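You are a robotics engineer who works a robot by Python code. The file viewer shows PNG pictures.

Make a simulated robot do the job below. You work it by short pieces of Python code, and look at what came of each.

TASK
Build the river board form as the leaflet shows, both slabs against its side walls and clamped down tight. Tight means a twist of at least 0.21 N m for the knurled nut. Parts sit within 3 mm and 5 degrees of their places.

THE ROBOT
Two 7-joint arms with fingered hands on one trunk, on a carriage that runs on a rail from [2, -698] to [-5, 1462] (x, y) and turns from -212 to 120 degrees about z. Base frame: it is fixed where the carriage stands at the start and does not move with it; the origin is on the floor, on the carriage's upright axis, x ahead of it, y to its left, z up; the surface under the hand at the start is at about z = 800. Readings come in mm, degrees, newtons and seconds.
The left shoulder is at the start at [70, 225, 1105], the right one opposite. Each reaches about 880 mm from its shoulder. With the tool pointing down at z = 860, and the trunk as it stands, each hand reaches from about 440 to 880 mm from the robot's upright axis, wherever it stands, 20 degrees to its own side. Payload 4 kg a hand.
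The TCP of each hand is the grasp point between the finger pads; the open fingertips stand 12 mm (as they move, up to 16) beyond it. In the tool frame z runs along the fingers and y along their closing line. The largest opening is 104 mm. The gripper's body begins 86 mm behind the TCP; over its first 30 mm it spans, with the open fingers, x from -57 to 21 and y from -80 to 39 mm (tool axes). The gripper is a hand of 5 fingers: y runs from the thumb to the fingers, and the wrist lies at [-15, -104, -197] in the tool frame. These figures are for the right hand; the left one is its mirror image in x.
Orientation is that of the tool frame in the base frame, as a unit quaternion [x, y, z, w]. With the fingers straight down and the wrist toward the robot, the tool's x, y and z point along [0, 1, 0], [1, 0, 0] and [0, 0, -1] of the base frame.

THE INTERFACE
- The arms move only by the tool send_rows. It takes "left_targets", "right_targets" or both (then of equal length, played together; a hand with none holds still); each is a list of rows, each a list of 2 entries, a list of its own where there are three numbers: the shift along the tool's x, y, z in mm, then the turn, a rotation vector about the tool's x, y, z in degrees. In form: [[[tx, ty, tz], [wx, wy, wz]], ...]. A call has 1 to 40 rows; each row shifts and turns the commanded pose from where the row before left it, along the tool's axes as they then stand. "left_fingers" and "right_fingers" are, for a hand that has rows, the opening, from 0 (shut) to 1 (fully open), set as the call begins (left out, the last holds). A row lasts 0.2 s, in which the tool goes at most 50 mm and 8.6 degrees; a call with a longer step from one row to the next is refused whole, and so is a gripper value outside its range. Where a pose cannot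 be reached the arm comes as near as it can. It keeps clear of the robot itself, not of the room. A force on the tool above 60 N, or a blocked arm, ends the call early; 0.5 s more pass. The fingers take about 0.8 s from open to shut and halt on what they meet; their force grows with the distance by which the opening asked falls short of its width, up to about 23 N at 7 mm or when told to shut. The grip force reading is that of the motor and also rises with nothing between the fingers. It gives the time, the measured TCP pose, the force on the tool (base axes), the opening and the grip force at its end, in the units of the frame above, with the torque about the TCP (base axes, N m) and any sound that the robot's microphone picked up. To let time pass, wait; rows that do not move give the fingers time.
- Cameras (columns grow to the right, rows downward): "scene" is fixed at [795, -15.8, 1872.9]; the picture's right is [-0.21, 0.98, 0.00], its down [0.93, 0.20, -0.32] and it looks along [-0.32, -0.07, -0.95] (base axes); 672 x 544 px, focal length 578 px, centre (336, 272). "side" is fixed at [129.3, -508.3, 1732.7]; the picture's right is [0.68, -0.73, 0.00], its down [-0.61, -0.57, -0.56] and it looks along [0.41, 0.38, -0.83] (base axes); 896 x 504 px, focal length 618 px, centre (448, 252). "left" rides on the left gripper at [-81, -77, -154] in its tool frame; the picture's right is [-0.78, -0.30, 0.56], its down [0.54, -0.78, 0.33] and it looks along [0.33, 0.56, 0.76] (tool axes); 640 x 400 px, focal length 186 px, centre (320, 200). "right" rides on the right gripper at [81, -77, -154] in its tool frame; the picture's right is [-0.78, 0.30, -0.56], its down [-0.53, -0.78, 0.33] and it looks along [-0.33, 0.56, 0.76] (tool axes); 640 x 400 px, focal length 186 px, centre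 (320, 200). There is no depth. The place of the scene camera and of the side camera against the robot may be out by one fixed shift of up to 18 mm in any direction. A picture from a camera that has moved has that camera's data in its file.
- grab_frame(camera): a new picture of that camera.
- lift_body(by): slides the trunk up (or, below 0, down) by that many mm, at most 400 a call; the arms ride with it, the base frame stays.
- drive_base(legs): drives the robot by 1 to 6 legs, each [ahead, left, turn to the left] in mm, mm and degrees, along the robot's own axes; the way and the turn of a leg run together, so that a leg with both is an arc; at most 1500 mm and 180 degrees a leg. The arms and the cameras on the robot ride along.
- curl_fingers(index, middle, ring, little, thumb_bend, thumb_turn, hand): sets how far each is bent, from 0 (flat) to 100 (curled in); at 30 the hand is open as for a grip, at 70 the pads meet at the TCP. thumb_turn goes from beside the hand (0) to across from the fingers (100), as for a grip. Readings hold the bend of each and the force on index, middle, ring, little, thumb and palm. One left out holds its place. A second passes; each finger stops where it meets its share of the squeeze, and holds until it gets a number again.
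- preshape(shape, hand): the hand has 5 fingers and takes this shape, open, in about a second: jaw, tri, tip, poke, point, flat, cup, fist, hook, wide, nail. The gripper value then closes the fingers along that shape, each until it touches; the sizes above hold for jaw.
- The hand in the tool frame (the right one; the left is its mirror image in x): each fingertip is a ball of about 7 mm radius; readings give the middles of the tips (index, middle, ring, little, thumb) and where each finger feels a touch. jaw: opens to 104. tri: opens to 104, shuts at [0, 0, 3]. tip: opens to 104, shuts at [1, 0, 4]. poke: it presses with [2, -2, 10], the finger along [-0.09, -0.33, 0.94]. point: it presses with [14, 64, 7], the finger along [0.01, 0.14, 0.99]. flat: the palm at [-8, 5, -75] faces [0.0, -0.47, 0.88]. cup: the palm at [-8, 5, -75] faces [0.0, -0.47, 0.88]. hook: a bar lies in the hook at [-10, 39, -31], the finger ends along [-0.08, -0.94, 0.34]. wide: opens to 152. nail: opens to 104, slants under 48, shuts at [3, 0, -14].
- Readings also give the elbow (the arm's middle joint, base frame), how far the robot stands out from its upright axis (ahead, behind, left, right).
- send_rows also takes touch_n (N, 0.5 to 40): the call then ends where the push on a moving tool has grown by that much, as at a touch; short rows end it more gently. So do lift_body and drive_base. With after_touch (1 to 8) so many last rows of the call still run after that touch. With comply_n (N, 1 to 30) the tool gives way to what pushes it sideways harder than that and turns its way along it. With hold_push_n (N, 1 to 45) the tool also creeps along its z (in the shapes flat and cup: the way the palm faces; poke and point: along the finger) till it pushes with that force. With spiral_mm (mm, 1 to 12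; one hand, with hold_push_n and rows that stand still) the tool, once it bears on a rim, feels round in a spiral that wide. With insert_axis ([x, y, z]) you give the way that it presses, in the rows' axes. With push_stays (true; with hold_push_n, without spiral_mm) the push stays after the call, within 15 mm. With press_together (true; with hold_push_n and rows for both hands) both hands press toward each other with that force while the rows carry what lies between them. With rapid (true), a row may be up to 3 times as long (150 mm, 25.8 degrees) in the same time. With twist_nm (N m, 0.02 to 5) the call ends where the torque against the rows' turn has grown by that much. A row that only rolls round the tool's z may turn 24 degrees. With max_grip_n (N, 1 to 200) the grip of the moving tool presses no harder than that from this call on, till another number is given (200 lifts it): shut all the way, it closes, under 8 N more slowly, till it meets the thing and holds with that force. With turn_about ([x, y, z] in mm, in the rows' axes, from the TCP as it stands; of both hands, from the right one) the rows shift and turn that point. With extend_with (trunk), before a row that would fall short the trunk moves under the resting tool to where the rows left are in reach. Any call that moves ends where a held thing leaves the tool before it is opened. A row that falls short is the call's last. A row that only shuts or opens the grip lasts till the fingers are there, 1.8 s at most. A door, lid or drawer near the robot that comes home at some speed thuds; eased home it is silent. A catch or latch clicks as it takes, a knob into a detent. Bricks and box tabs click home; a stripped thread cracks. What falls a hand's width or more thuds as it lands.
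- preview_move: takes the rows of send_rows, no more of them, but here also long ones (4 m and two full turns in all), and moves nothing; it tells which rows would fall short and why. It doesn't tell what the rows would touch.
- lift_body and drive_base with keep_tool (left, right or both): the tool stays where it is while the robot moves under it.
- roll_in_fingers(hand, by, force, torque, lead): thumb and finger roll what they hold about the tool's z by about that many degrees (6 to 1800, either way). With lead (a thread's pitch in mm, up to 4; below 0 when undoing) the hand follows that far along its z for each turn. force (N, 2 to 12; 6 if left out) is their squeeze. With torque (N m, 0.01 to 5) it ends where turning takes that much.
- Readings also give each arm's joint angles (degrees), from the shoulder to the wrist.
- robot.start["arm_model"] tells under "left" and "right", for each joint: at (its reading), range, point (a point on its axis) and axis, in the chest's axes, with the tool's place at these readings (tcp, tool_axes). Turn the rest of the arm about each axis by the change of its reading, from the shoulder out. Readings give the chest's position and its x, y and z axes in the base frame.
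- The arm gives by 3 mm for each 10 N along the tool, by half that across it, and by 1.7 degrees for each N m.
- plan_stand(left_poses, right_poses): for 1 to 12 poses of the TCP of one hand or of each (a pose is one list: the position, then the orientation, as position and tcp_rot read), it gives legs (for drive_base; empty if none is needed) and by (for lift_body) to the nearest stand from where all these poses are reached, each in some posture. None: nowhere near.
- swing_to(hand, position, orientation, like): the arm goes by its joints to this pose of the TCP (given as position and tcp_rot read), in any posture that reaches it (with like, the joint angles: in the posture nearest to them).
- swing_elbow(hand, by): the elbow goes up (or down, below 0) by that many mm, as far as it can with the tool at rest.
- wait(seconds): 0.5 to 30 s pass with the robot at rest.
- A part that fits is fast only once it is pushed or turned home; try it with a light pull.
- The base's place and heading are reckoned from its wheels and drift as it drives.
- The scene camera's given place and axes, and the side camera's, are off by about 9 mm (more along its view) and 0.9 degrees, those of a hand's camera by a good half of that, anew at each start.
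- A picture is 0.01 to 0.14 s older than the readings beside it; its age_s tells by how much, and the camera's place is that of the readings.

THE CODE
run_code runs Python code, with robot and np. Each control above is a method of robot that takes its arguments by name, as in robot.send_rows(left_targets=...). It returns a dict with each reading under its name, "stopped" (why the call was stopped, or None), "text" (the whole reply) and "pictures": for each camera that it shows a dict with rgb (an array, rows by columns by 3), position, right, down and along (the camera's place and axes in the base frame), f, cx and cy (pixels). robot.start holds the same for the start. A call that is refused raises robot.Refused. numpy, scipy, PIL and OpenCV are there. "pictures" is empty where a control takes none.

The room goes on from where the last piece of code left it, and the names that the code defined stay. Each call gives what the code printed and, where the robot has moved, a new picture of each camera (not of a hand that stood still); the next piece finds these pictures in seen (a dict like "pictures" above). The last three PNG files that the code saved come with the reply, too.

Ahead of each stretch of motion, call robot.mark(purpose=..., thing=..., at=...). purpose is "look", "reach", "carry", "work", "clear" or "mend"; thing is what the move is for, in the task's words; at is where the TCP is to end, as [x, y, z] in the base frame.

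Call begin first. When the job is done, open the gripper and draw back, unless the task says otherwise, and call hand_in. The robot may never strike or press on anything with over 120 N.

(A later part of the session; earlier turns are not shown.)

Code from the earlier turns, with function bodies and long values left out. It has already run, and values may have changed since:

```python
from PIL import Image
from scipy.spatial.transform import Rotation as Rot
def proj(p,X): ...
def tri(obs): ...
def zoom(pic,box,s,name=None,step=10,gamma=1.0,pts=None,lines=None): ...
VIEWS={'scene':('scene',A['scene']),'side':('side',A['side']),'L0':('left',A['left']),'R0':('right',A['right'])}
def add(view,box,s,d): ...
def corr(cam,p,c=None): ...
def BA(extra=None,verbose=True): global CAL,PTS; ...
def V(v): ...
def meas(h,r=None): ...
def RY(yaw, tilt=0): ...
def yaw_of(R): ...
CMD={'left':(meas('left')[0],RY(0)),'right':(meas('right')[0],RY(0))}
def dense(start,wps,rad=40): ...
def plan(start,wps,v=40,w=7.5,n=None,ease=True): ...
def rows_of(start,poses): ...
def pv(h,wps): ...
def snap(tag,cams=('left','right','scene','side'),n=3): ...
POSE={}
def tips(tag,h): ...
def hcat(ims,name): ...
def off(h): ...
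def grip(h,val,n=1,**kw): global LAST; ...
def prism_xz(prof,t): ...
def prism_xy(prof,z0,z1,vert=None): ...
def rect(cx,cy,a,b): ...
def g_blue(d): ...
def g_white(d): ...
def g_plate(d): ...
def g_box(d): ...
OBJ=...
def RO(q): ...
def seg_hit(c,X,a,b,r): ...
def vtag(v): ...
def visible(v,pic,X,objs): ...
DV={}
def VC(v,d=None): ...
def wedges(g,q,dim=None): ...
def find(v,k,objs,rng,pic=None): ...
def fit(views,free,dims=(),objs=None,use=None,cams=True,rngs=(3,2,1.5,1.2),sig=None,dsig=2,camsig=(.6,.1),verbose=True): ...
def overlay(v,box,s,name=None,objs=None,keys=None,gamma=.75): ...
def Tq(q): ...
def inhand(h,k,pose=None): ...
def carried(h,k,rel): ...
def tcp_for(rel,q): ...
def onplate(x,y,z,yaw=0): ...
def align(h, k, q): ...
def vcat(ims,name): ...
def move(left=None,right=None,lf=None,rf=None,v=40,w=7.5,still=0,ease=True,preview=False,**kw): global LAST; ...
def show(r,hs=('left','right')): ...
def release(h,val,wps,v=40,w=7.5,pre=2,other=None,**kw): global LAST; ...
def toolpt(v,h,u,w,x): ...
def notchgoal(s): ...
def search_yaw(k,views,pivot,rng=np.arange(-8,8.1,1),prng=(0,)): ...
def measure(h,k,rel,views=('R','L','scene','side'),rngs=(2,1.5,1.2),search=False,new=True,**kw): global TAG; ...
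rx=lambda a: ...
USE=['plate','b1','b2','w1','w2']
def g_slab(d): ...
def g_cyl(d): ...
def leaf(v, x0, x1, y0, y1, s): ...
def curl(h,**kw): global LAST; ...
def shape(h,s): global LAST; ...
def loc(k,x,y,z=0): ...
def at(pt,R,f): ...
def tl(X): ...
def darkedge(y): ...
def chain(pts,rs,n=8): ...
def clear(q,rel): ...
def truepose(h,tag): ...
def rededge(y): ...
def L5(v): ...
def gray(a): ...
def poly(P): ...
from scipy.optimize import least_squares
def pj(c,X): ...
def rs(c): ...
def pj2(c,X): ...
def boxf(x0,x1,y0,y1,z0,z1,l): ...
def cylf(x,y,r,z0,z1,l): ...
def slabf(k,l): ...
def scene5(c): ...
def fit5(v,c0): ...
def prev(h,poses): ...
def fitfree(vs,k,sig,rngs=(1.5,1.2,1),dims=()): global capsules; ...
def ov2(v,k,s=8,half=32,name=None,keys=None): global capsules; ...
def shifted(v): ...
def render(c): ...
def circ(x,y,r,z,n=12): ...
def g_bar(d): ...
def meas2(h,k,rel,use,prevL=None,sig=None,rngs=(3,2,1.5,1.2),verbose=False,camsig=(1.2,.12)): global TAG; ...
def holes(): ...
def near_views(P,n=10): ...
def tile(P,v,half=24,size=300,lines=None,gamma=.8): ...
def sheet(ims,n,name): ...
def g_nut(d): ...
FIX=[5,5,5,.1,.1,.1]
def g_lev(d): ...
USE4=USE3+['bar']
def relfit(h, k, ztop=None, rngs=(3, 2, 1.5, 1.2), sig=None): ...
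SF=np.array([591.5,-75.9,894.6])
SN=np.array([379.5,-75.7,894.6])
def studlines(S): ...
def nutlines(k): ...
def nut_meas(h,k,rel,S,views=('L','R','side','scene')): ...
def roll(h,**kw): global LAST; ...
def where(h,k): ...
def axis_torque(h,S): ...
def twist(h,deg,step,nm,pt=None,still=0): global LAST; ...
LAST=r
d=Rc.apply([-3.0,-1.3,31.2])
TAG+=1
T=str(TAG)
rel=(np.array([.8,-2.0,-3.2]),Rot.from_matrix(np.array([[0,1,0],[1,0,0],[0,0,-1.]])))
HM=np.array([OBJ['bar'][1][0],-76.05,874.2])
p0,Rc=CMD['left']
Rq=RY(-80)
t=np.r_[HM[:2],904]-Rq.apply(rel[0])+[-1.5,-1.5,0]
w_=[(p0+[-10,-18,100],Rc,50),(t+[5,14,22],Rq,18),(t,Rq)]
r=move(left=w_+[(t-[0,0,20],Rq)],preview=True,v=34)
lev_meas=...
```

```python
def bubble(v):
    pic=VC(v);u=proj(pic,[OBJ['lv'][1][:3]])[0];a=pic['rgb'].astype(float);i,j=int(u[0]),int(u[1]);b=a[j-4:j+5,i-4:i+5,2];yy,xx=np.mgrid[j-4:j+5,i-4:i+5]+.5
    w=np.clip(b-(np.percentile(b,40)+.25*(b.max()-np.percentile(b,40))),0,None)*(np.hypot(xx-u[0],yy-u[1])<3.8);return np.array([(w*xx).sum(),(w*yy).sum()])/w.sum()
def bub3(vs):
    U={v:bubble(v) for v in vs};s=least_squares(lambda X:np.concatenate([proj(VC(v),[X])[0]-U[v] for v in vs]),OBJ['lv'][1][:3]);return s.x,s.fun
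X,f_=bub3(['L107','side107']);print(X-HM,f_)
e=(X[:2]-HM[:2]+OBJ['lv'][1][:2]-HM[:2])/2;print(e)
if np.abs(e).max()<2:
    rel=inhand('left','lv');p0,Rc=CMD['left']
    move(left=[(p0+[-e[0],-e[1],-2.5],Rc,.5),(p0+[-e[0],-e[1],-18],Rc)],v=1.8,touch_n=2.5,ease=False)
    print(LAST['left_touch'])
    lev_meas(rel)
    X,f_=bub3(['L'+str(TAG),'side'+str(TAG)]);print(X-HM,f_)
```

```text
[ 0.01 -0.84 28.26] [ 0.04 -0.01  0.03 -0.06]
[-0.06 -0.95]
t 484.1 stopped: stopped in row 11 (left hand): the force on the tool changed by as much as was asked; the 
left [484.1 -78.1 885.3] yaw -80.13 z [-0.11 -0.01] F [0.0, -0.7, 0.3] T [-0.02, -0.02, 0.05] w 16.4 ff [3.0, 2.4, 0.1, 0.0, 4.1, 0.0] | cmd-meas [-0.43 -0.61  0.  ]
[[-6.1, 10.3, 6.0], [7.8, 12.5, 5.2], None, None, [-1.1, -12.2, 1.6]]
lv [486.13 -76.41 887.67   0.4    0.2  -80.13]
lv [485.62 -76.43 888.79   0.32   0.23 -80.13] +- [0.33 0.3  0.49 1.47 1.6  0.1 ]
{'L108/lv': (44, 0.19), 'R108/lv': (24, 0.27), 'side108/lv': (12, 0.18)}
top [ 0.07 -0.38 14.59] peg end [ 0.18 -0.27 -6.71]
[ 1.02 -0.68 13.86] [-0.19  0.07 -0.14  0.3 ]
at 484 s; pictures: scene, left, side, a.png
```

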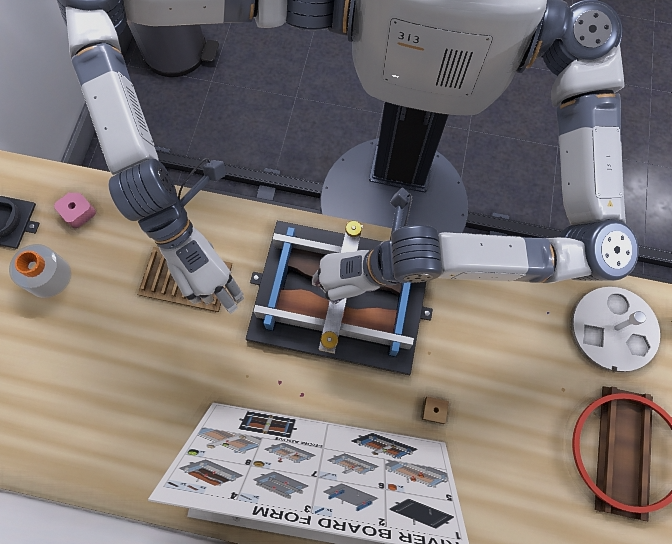

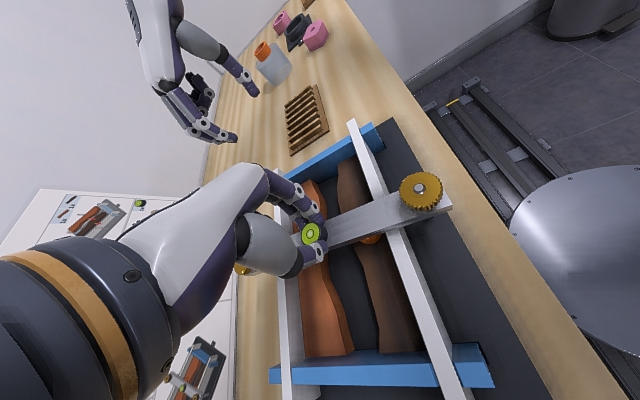

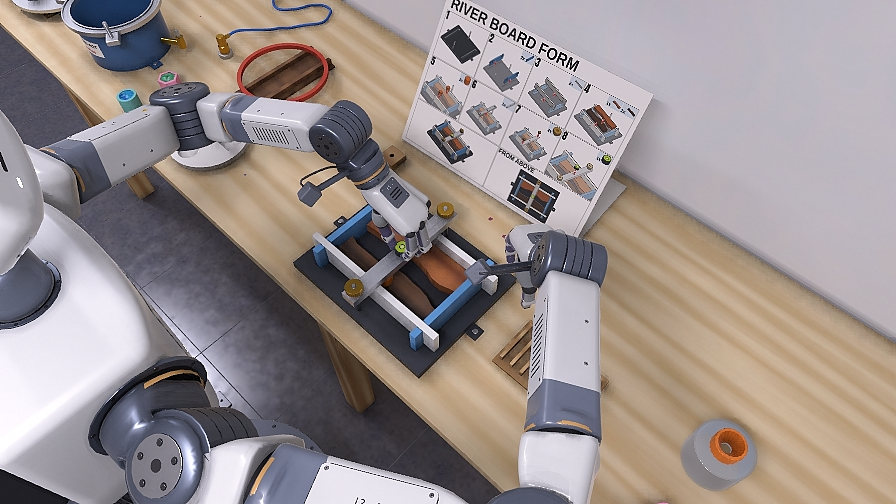

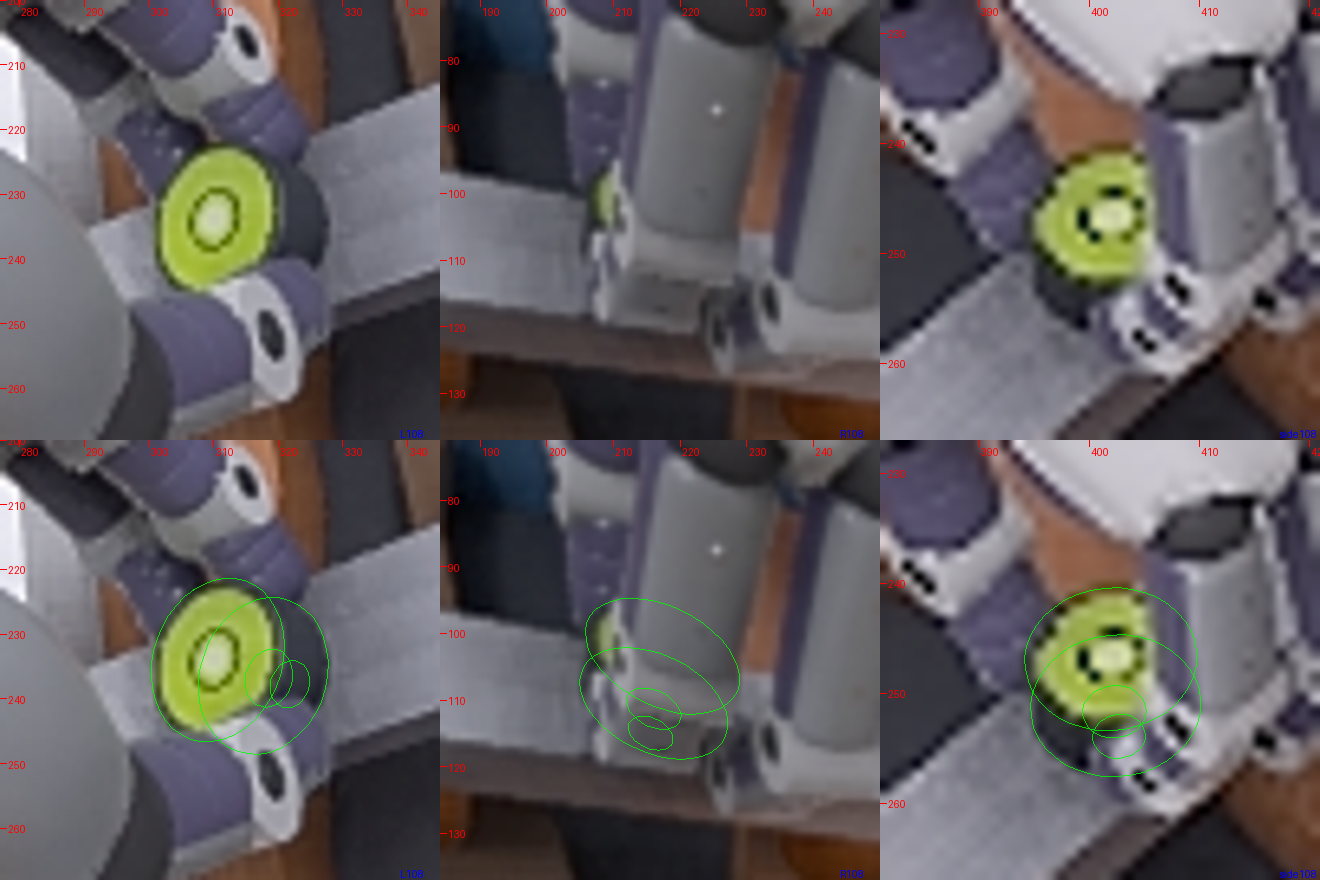

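```python
p0,Rc=CMD['left']
robot.mark(purpose='clear',thing='bubble level',at=(p0+[0,0,32]).tolist())
release('left',.46,[(p0+[0,0,32],Rc)],v=12,pre=2)
OBJ['lv'][1][:]=[485.6,-76.2,887.2,0,0,0]
lev_meas(None)
X,f_=bub3(['L'+str(TAG),'side'+str(TAG)]);print(X-HM,f_)
```

```text
t 486.8 stopped: 
left [482.6 -75.9 916. ] yaw -80.13 z [-0.11 -0.01] F [-0.3, 0.6, 0.0] T [0.0, 0.03, 0.0] w 48.1 ff [0.0, 0.0, 0.0, 0.0, 0.0, 0.0] | cmd-meas [ 1.07 -2.81  1.3 ]
lv [485.96 -76.09 887.96  -0.14  -0.02   0.  ]
lv [485.89 -76.03 888.15  -0.25  -0.06   0.  ] +- [0.31 0.27 0.39 1.6  1.62 0.1 ]
{'L109/lv': (45, 0.17), 'R109/lv': (22, 0.11), 'side109/lv': (13, 0.05)}
top [ 0.34  0.02 13.95] peg end [ 0.36 -0.07 -7.35]
[ 0.28 -0.04 14.44] [-0.04  0.01 -0.03  0.06]
at 487 s; pictures: scene, left, side, a.png
```

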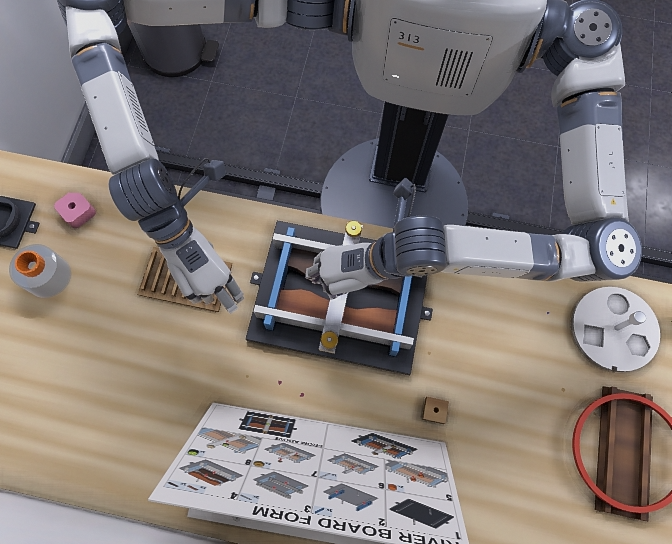

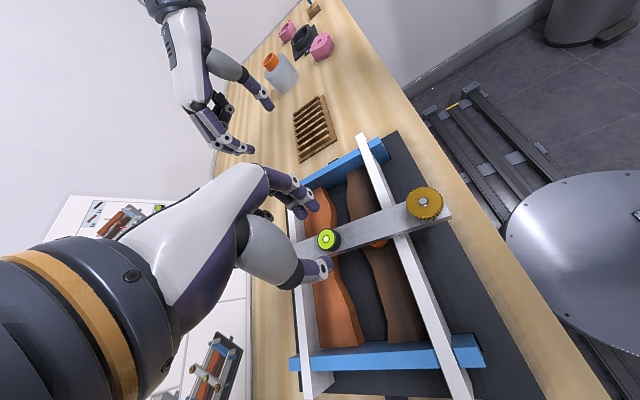

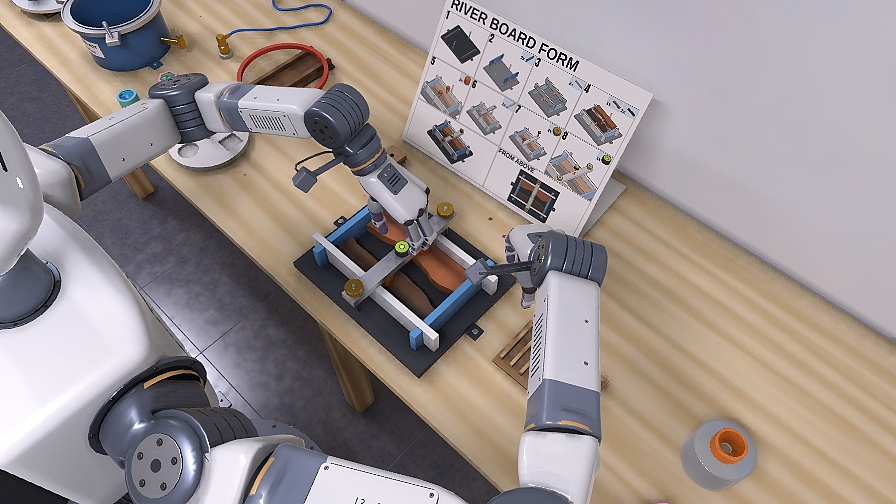

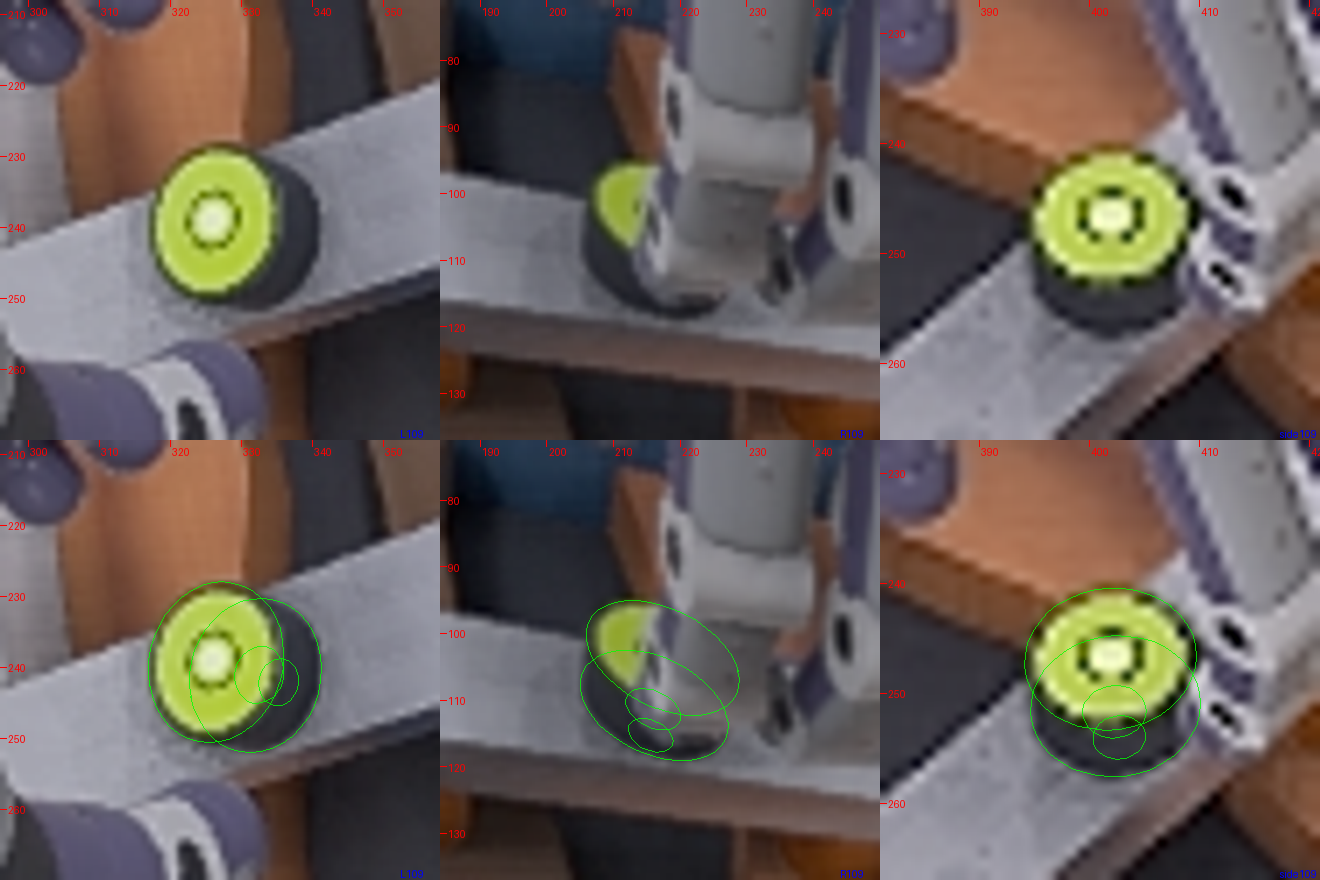

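```python
pt,Rt=truepose('left',TAG);p0,Rc=CMD['left'];print(pt)
d=np.r_[OBJ['lv'][1][:2]-pt[:2]-Rt.apply([0,1,0])[:2],0]
robot.mark(purpose='work',thing='bubble level',at=[485.8,-76,899])
move(left=[(p0+d+[0,0,-6],Rc,2),(p0+d+[0,0,-25],Rc)],lf=.02,v=2,touch_n=9,ease=False,max_grip_n=12)
print(LAST['left_touch'],LAST['left_fingertips'])
```

```text
[481.32 -76.27 916.83]
t 490.2 stopped: stopped in row 14 (left hand): the force on the tool changed by as much as was asked; the 
left [487.6 -76.  898.6] yaw -80.13 z [-0.11 -0.01] F [0.2, 0.6, -0.2] T [0.01, 0.0, -0.01] w 2.1 ff [0.3, 0.0, 0.0, 0.1, 0.2, 0.0] | cmd-meas [ 0.47 -1.48  0.  ]
  > heard: snap
[[-5.3, 10.4, 12.3], None, None, None, [-3.2, -11.7, 12.1]] [[-9.0, 7.9, 3.4], [8.8, 8.5, 2.4], [25.1, -7.0, -55.0], [36.0, -8.3, -61.4], [-0.3, -8.2, 2.4]]
at 490 s; pictures: scene, left, side
```

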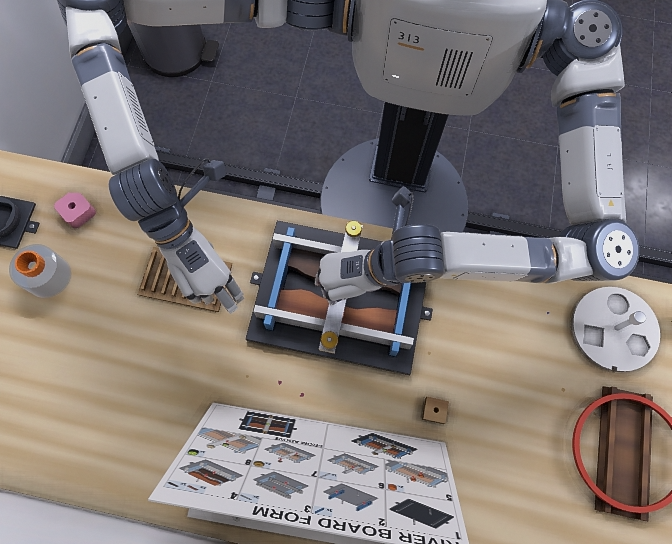

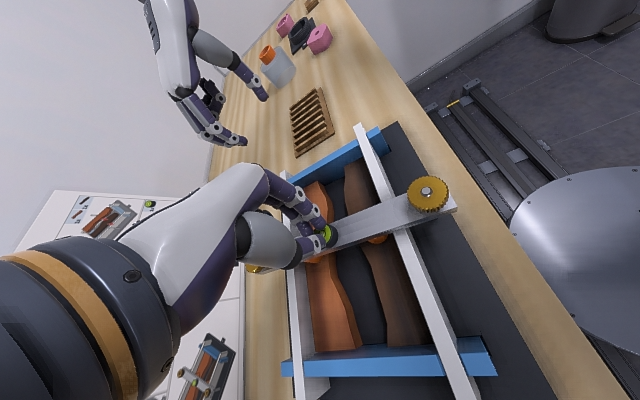

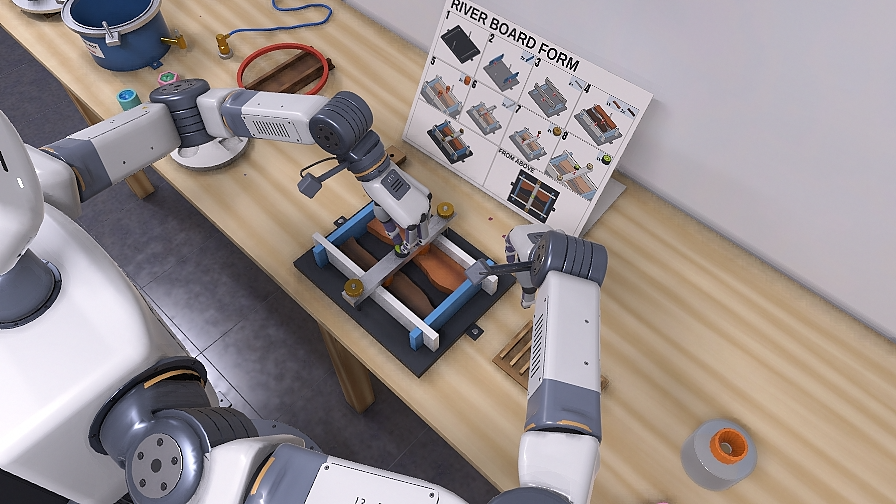

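```python
p0,Rc=CMD['left']
robot.mark(purpose='clear',thing='bubble level',at=[570,140,945])
move(left=[(p0+[0,0,45],Rc,25),(np.array([570,140,945.]),RY(-72))],lf=.6,v=28)
OBJ['lv'][1][:]=[485.7,-76.1,887,0,0,0]
ALL=USE4+['n1','n2','lv']
vs=meas2('left','lv',None,USE4,sig={'lv':[3,3,3,2,2,.1]})
sg={'red':[2,2,1,1,1,1],'dark':[2,2,1,1,1,1],'p1':FIX,'p2':FIX,'n1':[2,2,2,2,2,.1],'n2':[2,2,2,2,2,.1],'lv':[2,2,2,2,2,.1],**{k:[2,2,1,2,.5,.5] for k in USE}}
fit(vs,ALL[1:],use=ALL,rngs=(2,1.5,1.2),sig=sg,verbose=False)
for k in ALL: print(k,np.round(OBJ[k][1]-[485.5,-75.7,814.9,0,0,0],1))
T=str(TAG)
zoom(VC('L'+T),(280,0,580,250),4,'a.png',step=0,gamma=.8);zoom(VC('R'+T),(40,0,330,280),4,'b.png',step=0,gamma=.75)
Image.fromarray(V('side'+T)['rgb']).resize((1344,756),Image.BICUBIC).save('c.png')
```

```text
t 493.0 stopped: 
left [571.4 143.1 944.5] yaw -72.28 z [0.21 0.15] F [-0.9, 0.0, 0.1] T [-0.02, 0.0, -0.04] w 60.5 ff [0.0, 0.0, 0.0, 0.0, 0.0, 0.1] | cmd-meas [-1.4 -3.1  0.5]
lv [485.48 -76.01 887.18  -0.1   -0.21   0.  ]
plate [-0.   0.  -0.  -0.  -0.  -0.1]
b1 [  0.4 116.3  44.8  -0.6   0.1  -0.1]
b2 [   0.1 -116.2   45.6   -0.5   -0.1   -0. ]
w1 [ 71.5  -0.4  45.4   0.4  -0.2 -90.1]
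w2 [-70.9  -0.2  45.3  -0.   -0.2 -90.1]
red [65.7 -1.2 20.7 -0.5  0.1 89.9]
dark [-65.   -1.   20.1   0.3  -0.1 -90.1]
p1 [44.8 -0.2 44.4  0.  -0.   0. ]
p2 [-43.8   0.6  45.2   0.   -0.   -0. ]
bar [ 0.  -0.3 59.   0.  -0.  -0.5]
n1 [-106.     0.6   76.1   -1.7   -0.9   -0. ]
n2 [106.   -0.2  75.8   0.1  -0.3   0. ]
lv [ 0.  -0.3 72.1 -0.3 -0.3 -0. ]
at 493 s; pictures: scene, left, side, a.png, b.png, c.png
```

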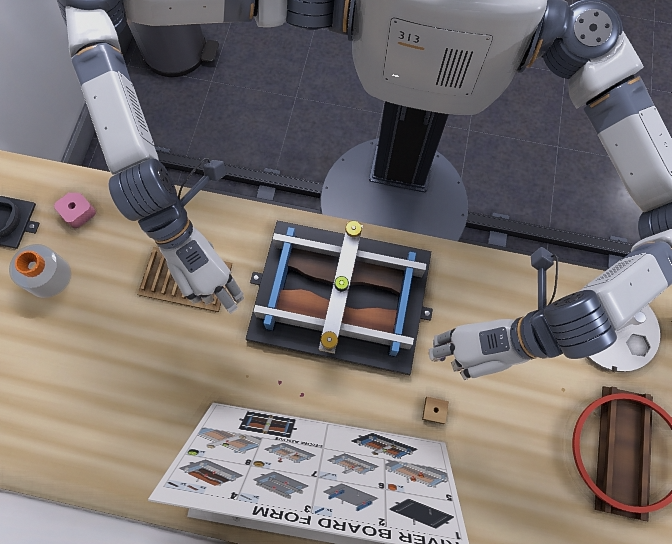

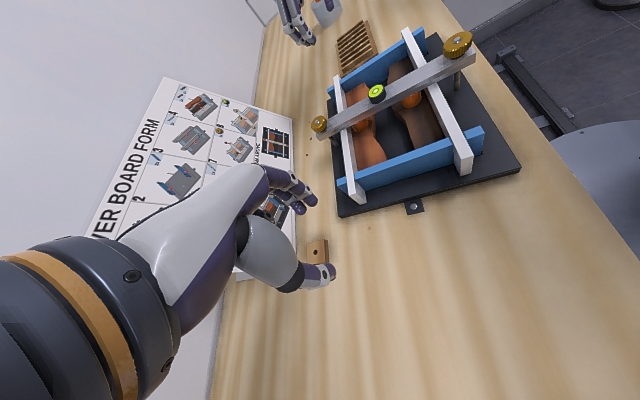

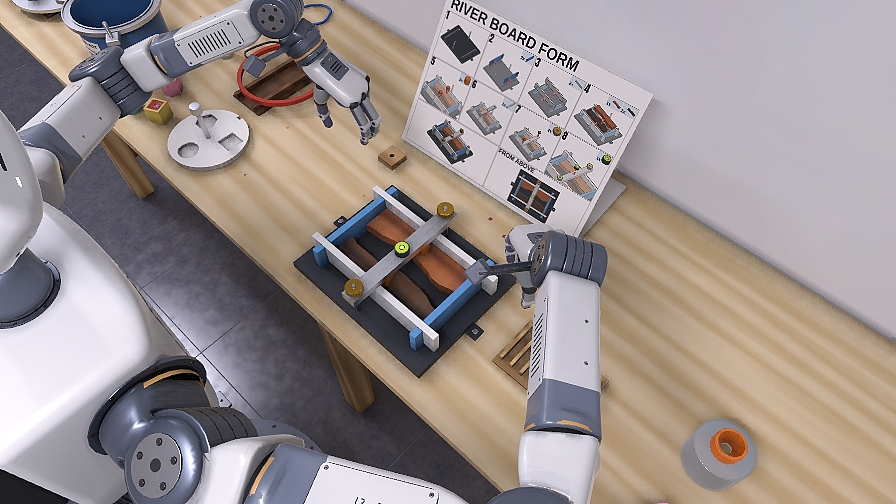

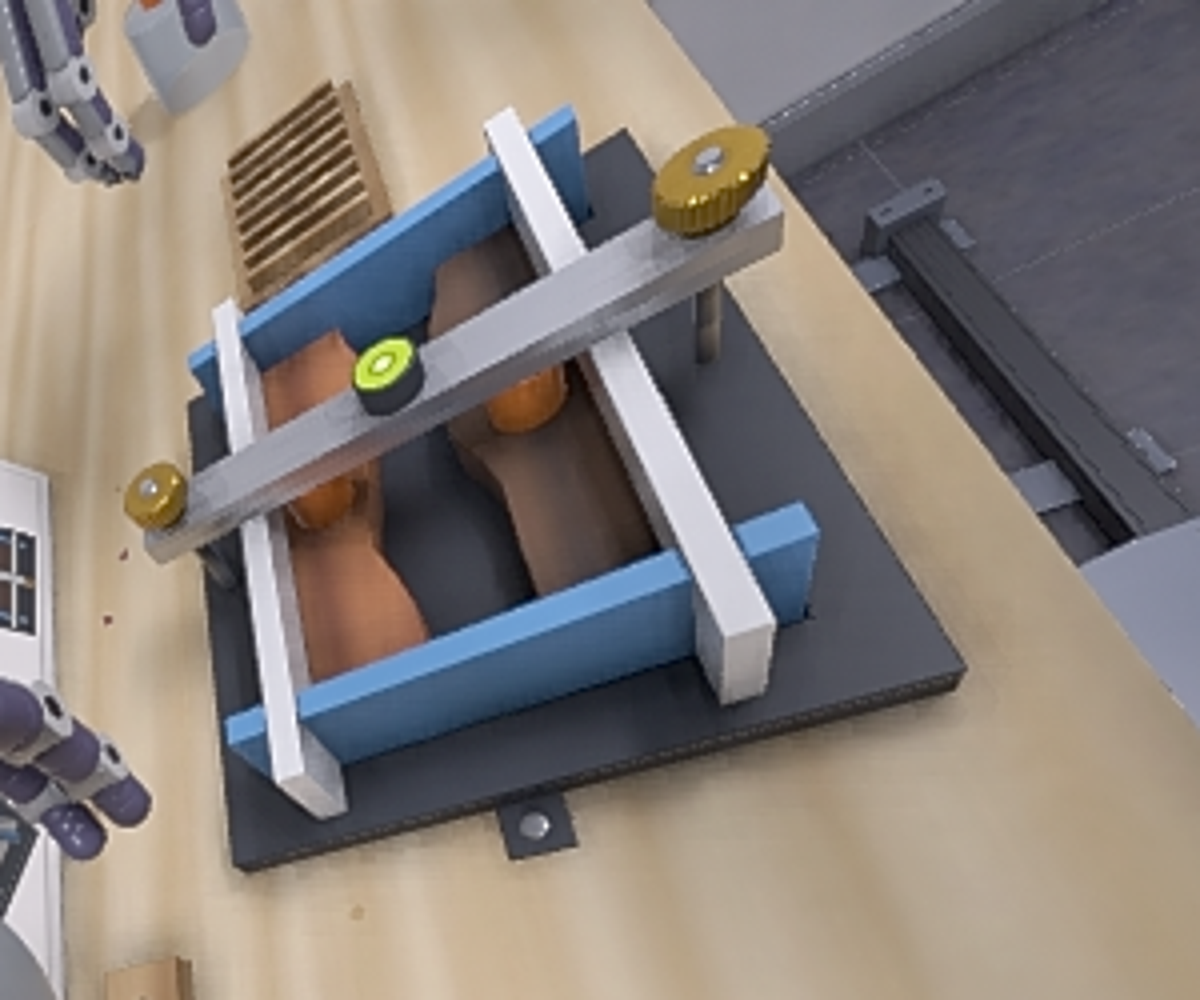

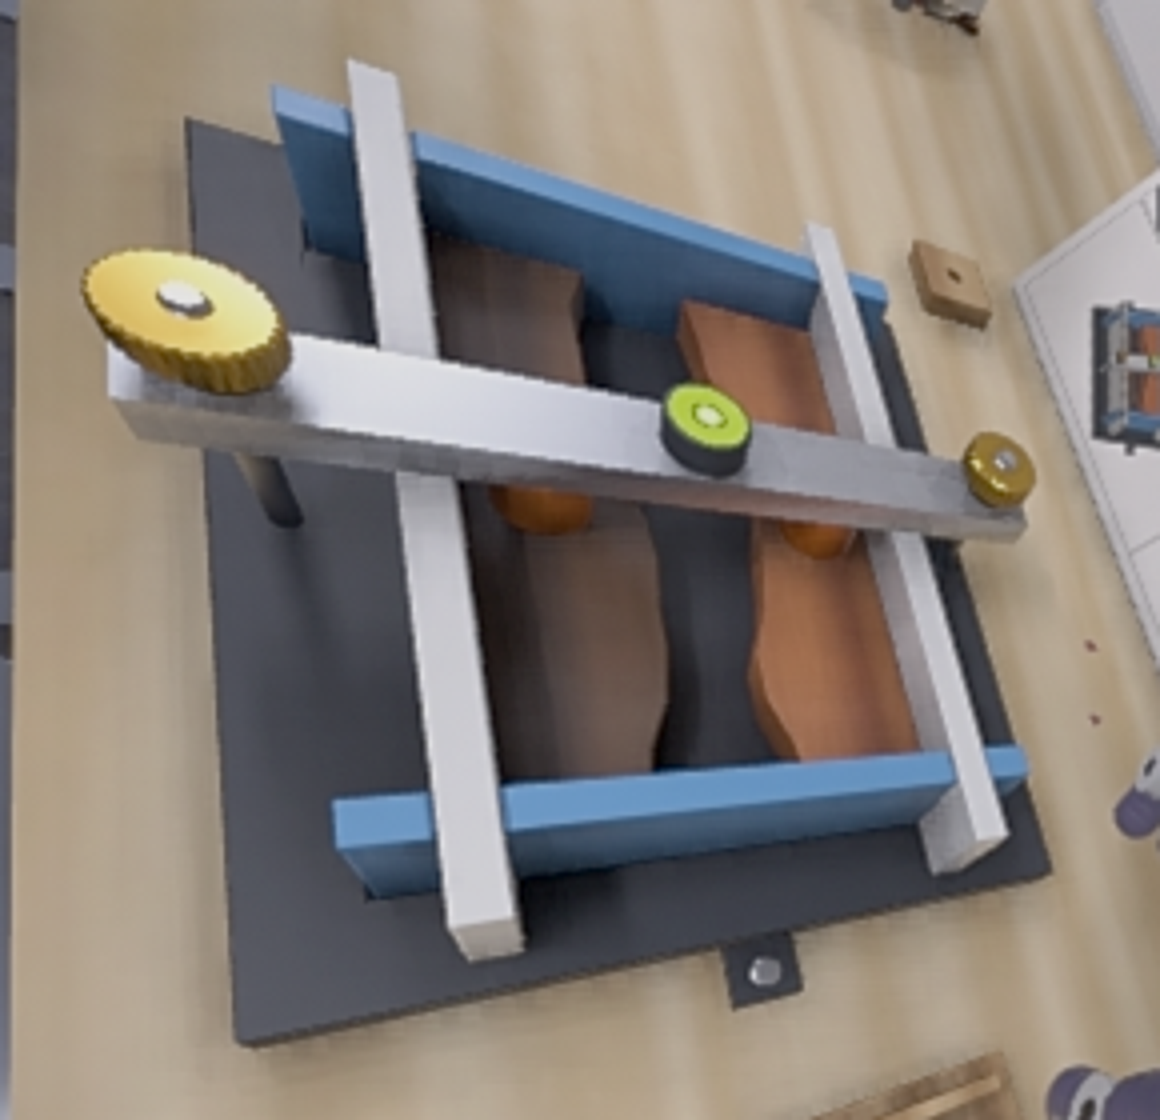

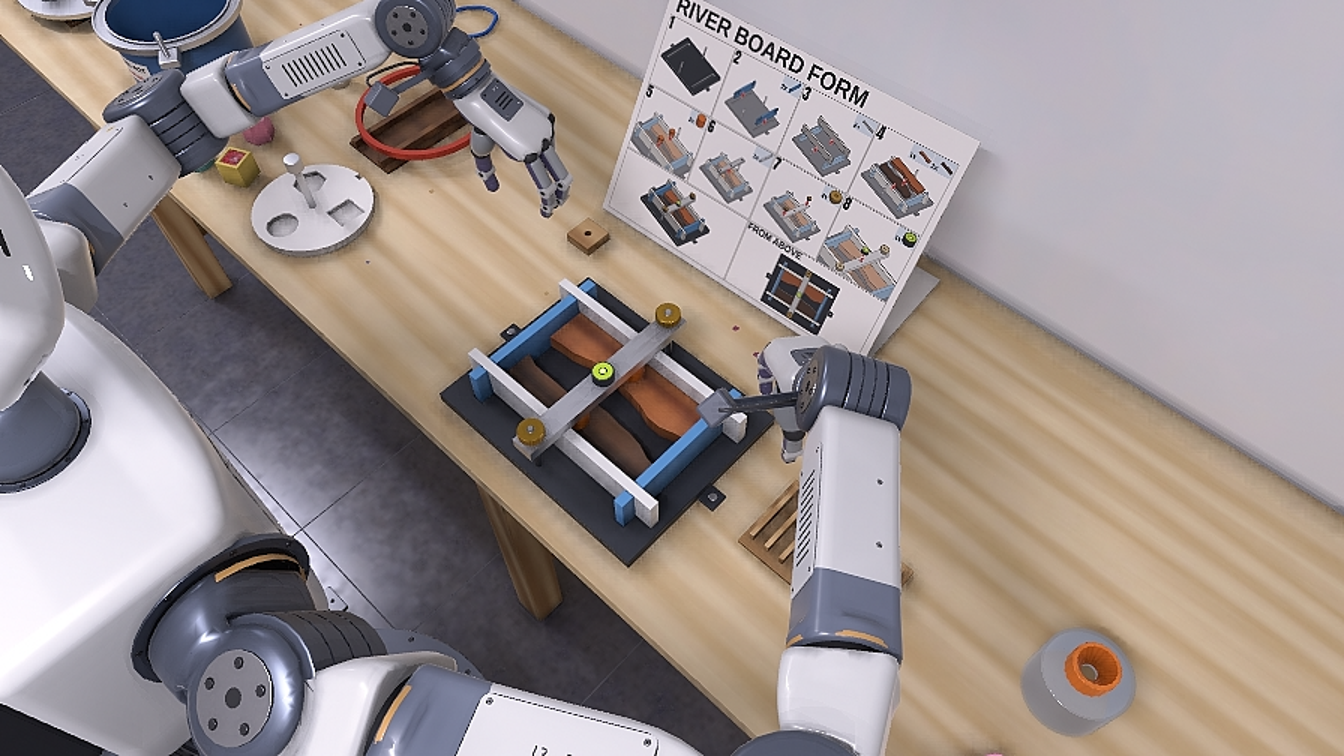

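```python
T=str(TAG)
sheet([tile(SN-[0,0,6],v,24,350) for v in('R104','R'+T,'side101','side'+T)]+[tile(SF-[0,0,6],v,24,350) for v in('R104','R'+T,'side104','side'+T)],4,'a.png')
first=robot.start['pictures']
hcat([Image.fromarray(first['scene']['rgb']),Image.fromarray(V('scene'+T)['rgb'])],'b.png')
Image.fromarray(np.vstack([first['side']['rgb'],V('side'+T)['rgb']])).save('c.png')
```

```text
at 493 s; pictures: a.png, b.png, c.png
```

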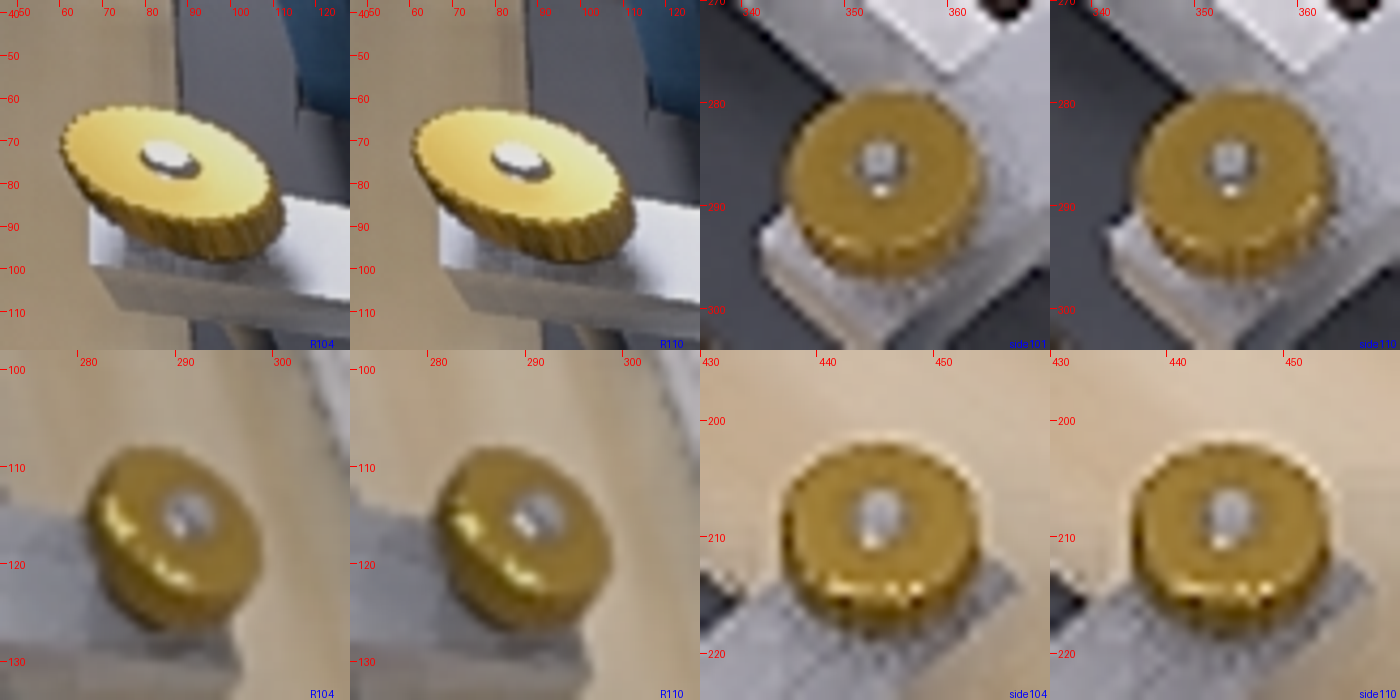

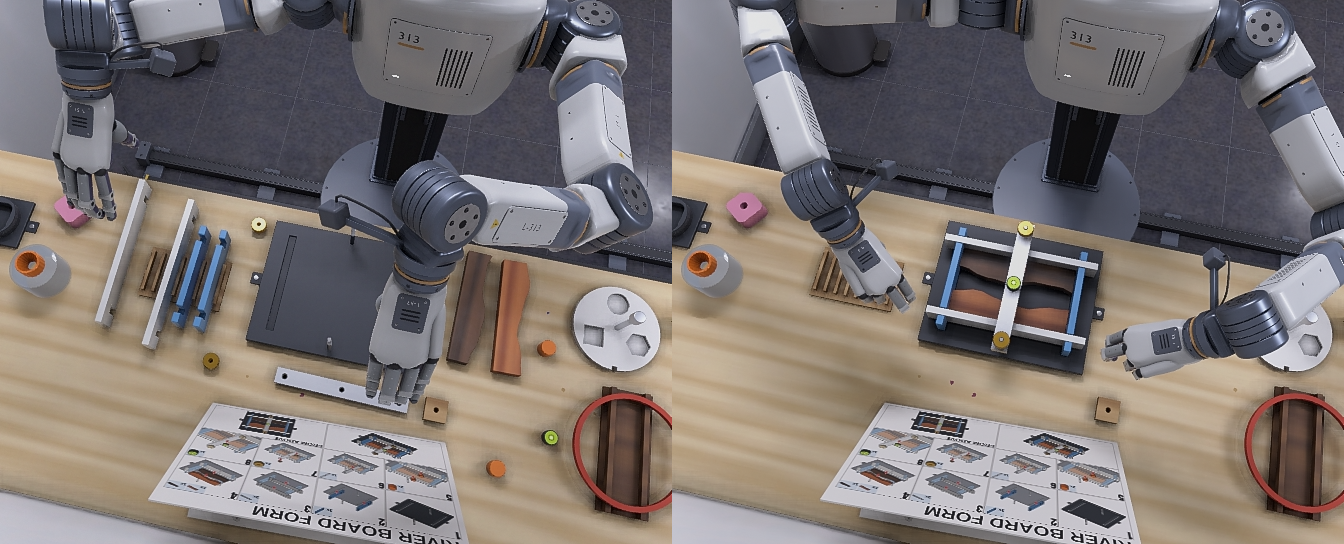

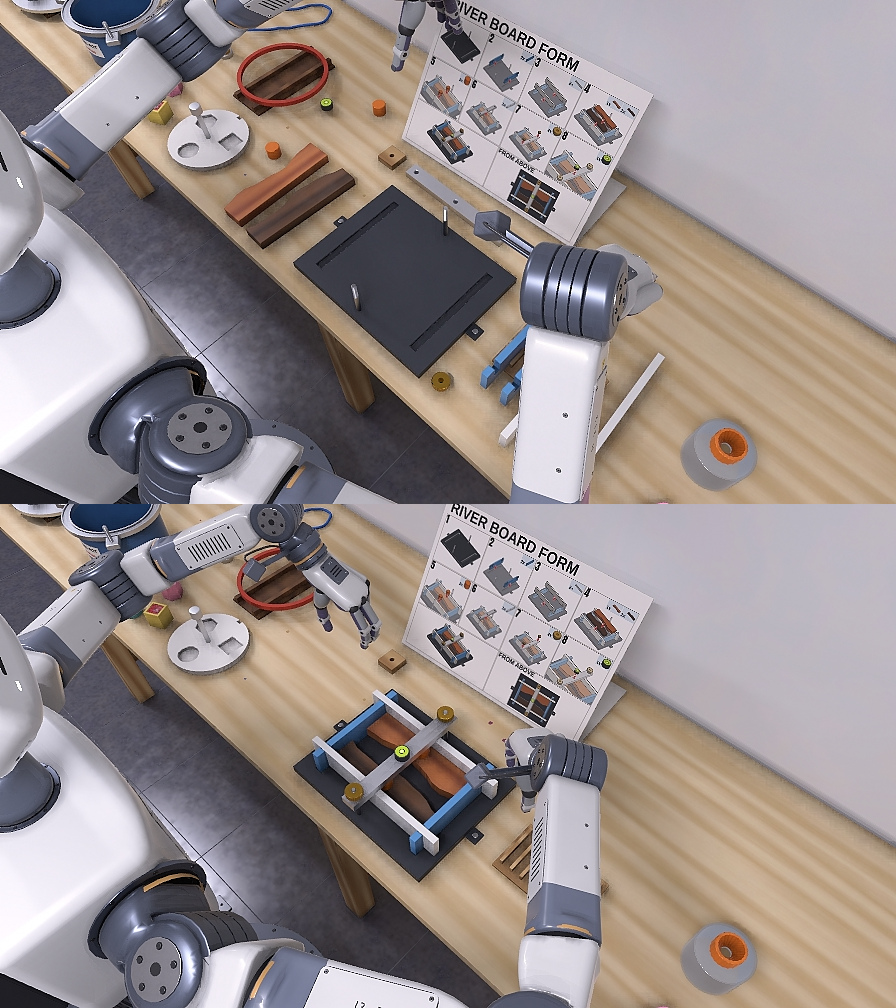

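```python
from scipy.ndimage import map_coordinates as mc
def knurl(v,S,ns=range(20,40)):
    pic=VC(v);c=pic['position']-S;a0=np.arctan2(c[1],c[0]);t=a0+np.radians(np.linspace(-55,55,440));g=pic['rgb'][...,:2].astype(float).mean(2)
    pr=0
    for z in np.linspace(-3,-7,5):
        X=np.stack([S[0]+14.6*np.cos(t),S[1]+14.6*np.sin(t),S[2]+z+0*t],1);u=proj(pic,X)-.5;pr=pr+mc(g,[u[:,1],u[:,0]],order=3)
    pr=pr/5;pr=pr-np.polyval(np.polyfit(t-a0,pr,4),t-a0);w=np.hanning(len(t))
    return {n:(pr*w*np.exp(-1j*n*t)).sum()/w.sum() for n in ns}
S1=np.array([379.4,-75.4,890.8])
K=knurl('R110',S1);n=max(K,key=lambda k:abs(K[k]));print(n,{k:round(abs(x),1) for k,x in K.items()})
for v in['R95','R96','R101','R104','R105','R106','R107','R108','R109','R110','L87','L89','L95','L96','L101','L103','L107','L108','L109','L110']:
    if v in VIEWS:
        k=knurl(v,S1,[n])[n];print(v,POSE[vtag(v)]['r']['time_s'],round(abs(k),1),round(-np.degrees(np.angle(k))/n,2),v in DV)
```

```text
28 {20: np.float64(0.7), 21: np.float64(0.9), 22: np.float64(1.1), 23: np.float64(1.4), 24: np.float64(1.6), 25: np.float64(1.8), 26: np.float64(1.9), 27: np.float64(2.0), 28: np.float64(2.0), 29: np.float64(2.0), 30: np.float64(1.8), 31: np.float64(1.7), 32: np.float64(1.5), 33: np.float64(1.4), 34: np.float64(1.2), 35: np.float64(1.1), 36: np.float64(0.8), 37: np.float64(0.6), 38: np.float64(0.3), 39: np.float64(0.3)}
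R95 437.7 1.4 -0.6 True
R96 439.3 2.6 -1.79 True
R101 459.2 1.2 -3.73 True
R104 472.6 1.2 -2.3 True
R105 474.1 1.7 3.25 False
R106 477.2 1.6 3.38 False
R107 481.3 1.4 -2.77 True
R108 484.1 1.9 -1.62 True
R109 486.8 1.8 -2.5 True
R110 493.0 2.0 -1.84 True
L87 409.5 2.8 6.29 True
L89 418.2 1.7 6.28 False
L95 437.7 4.4 -1.73 True
L96 439.3 3.0 -1.84 True
L101 459.2 2.2 -2.19 True
L103 469.3 3.3 -0.91 True
L107 481.3 4.1 0.95 True
L108 484.1 10.4 2.44 True
L109 486.8 5.5 0.9 True
L110 493.0 3.0 -1.86 True
at 493 s; pictures: none, as the robot has not moved
```

Request:
hand_in()

```text
Handed in.
```

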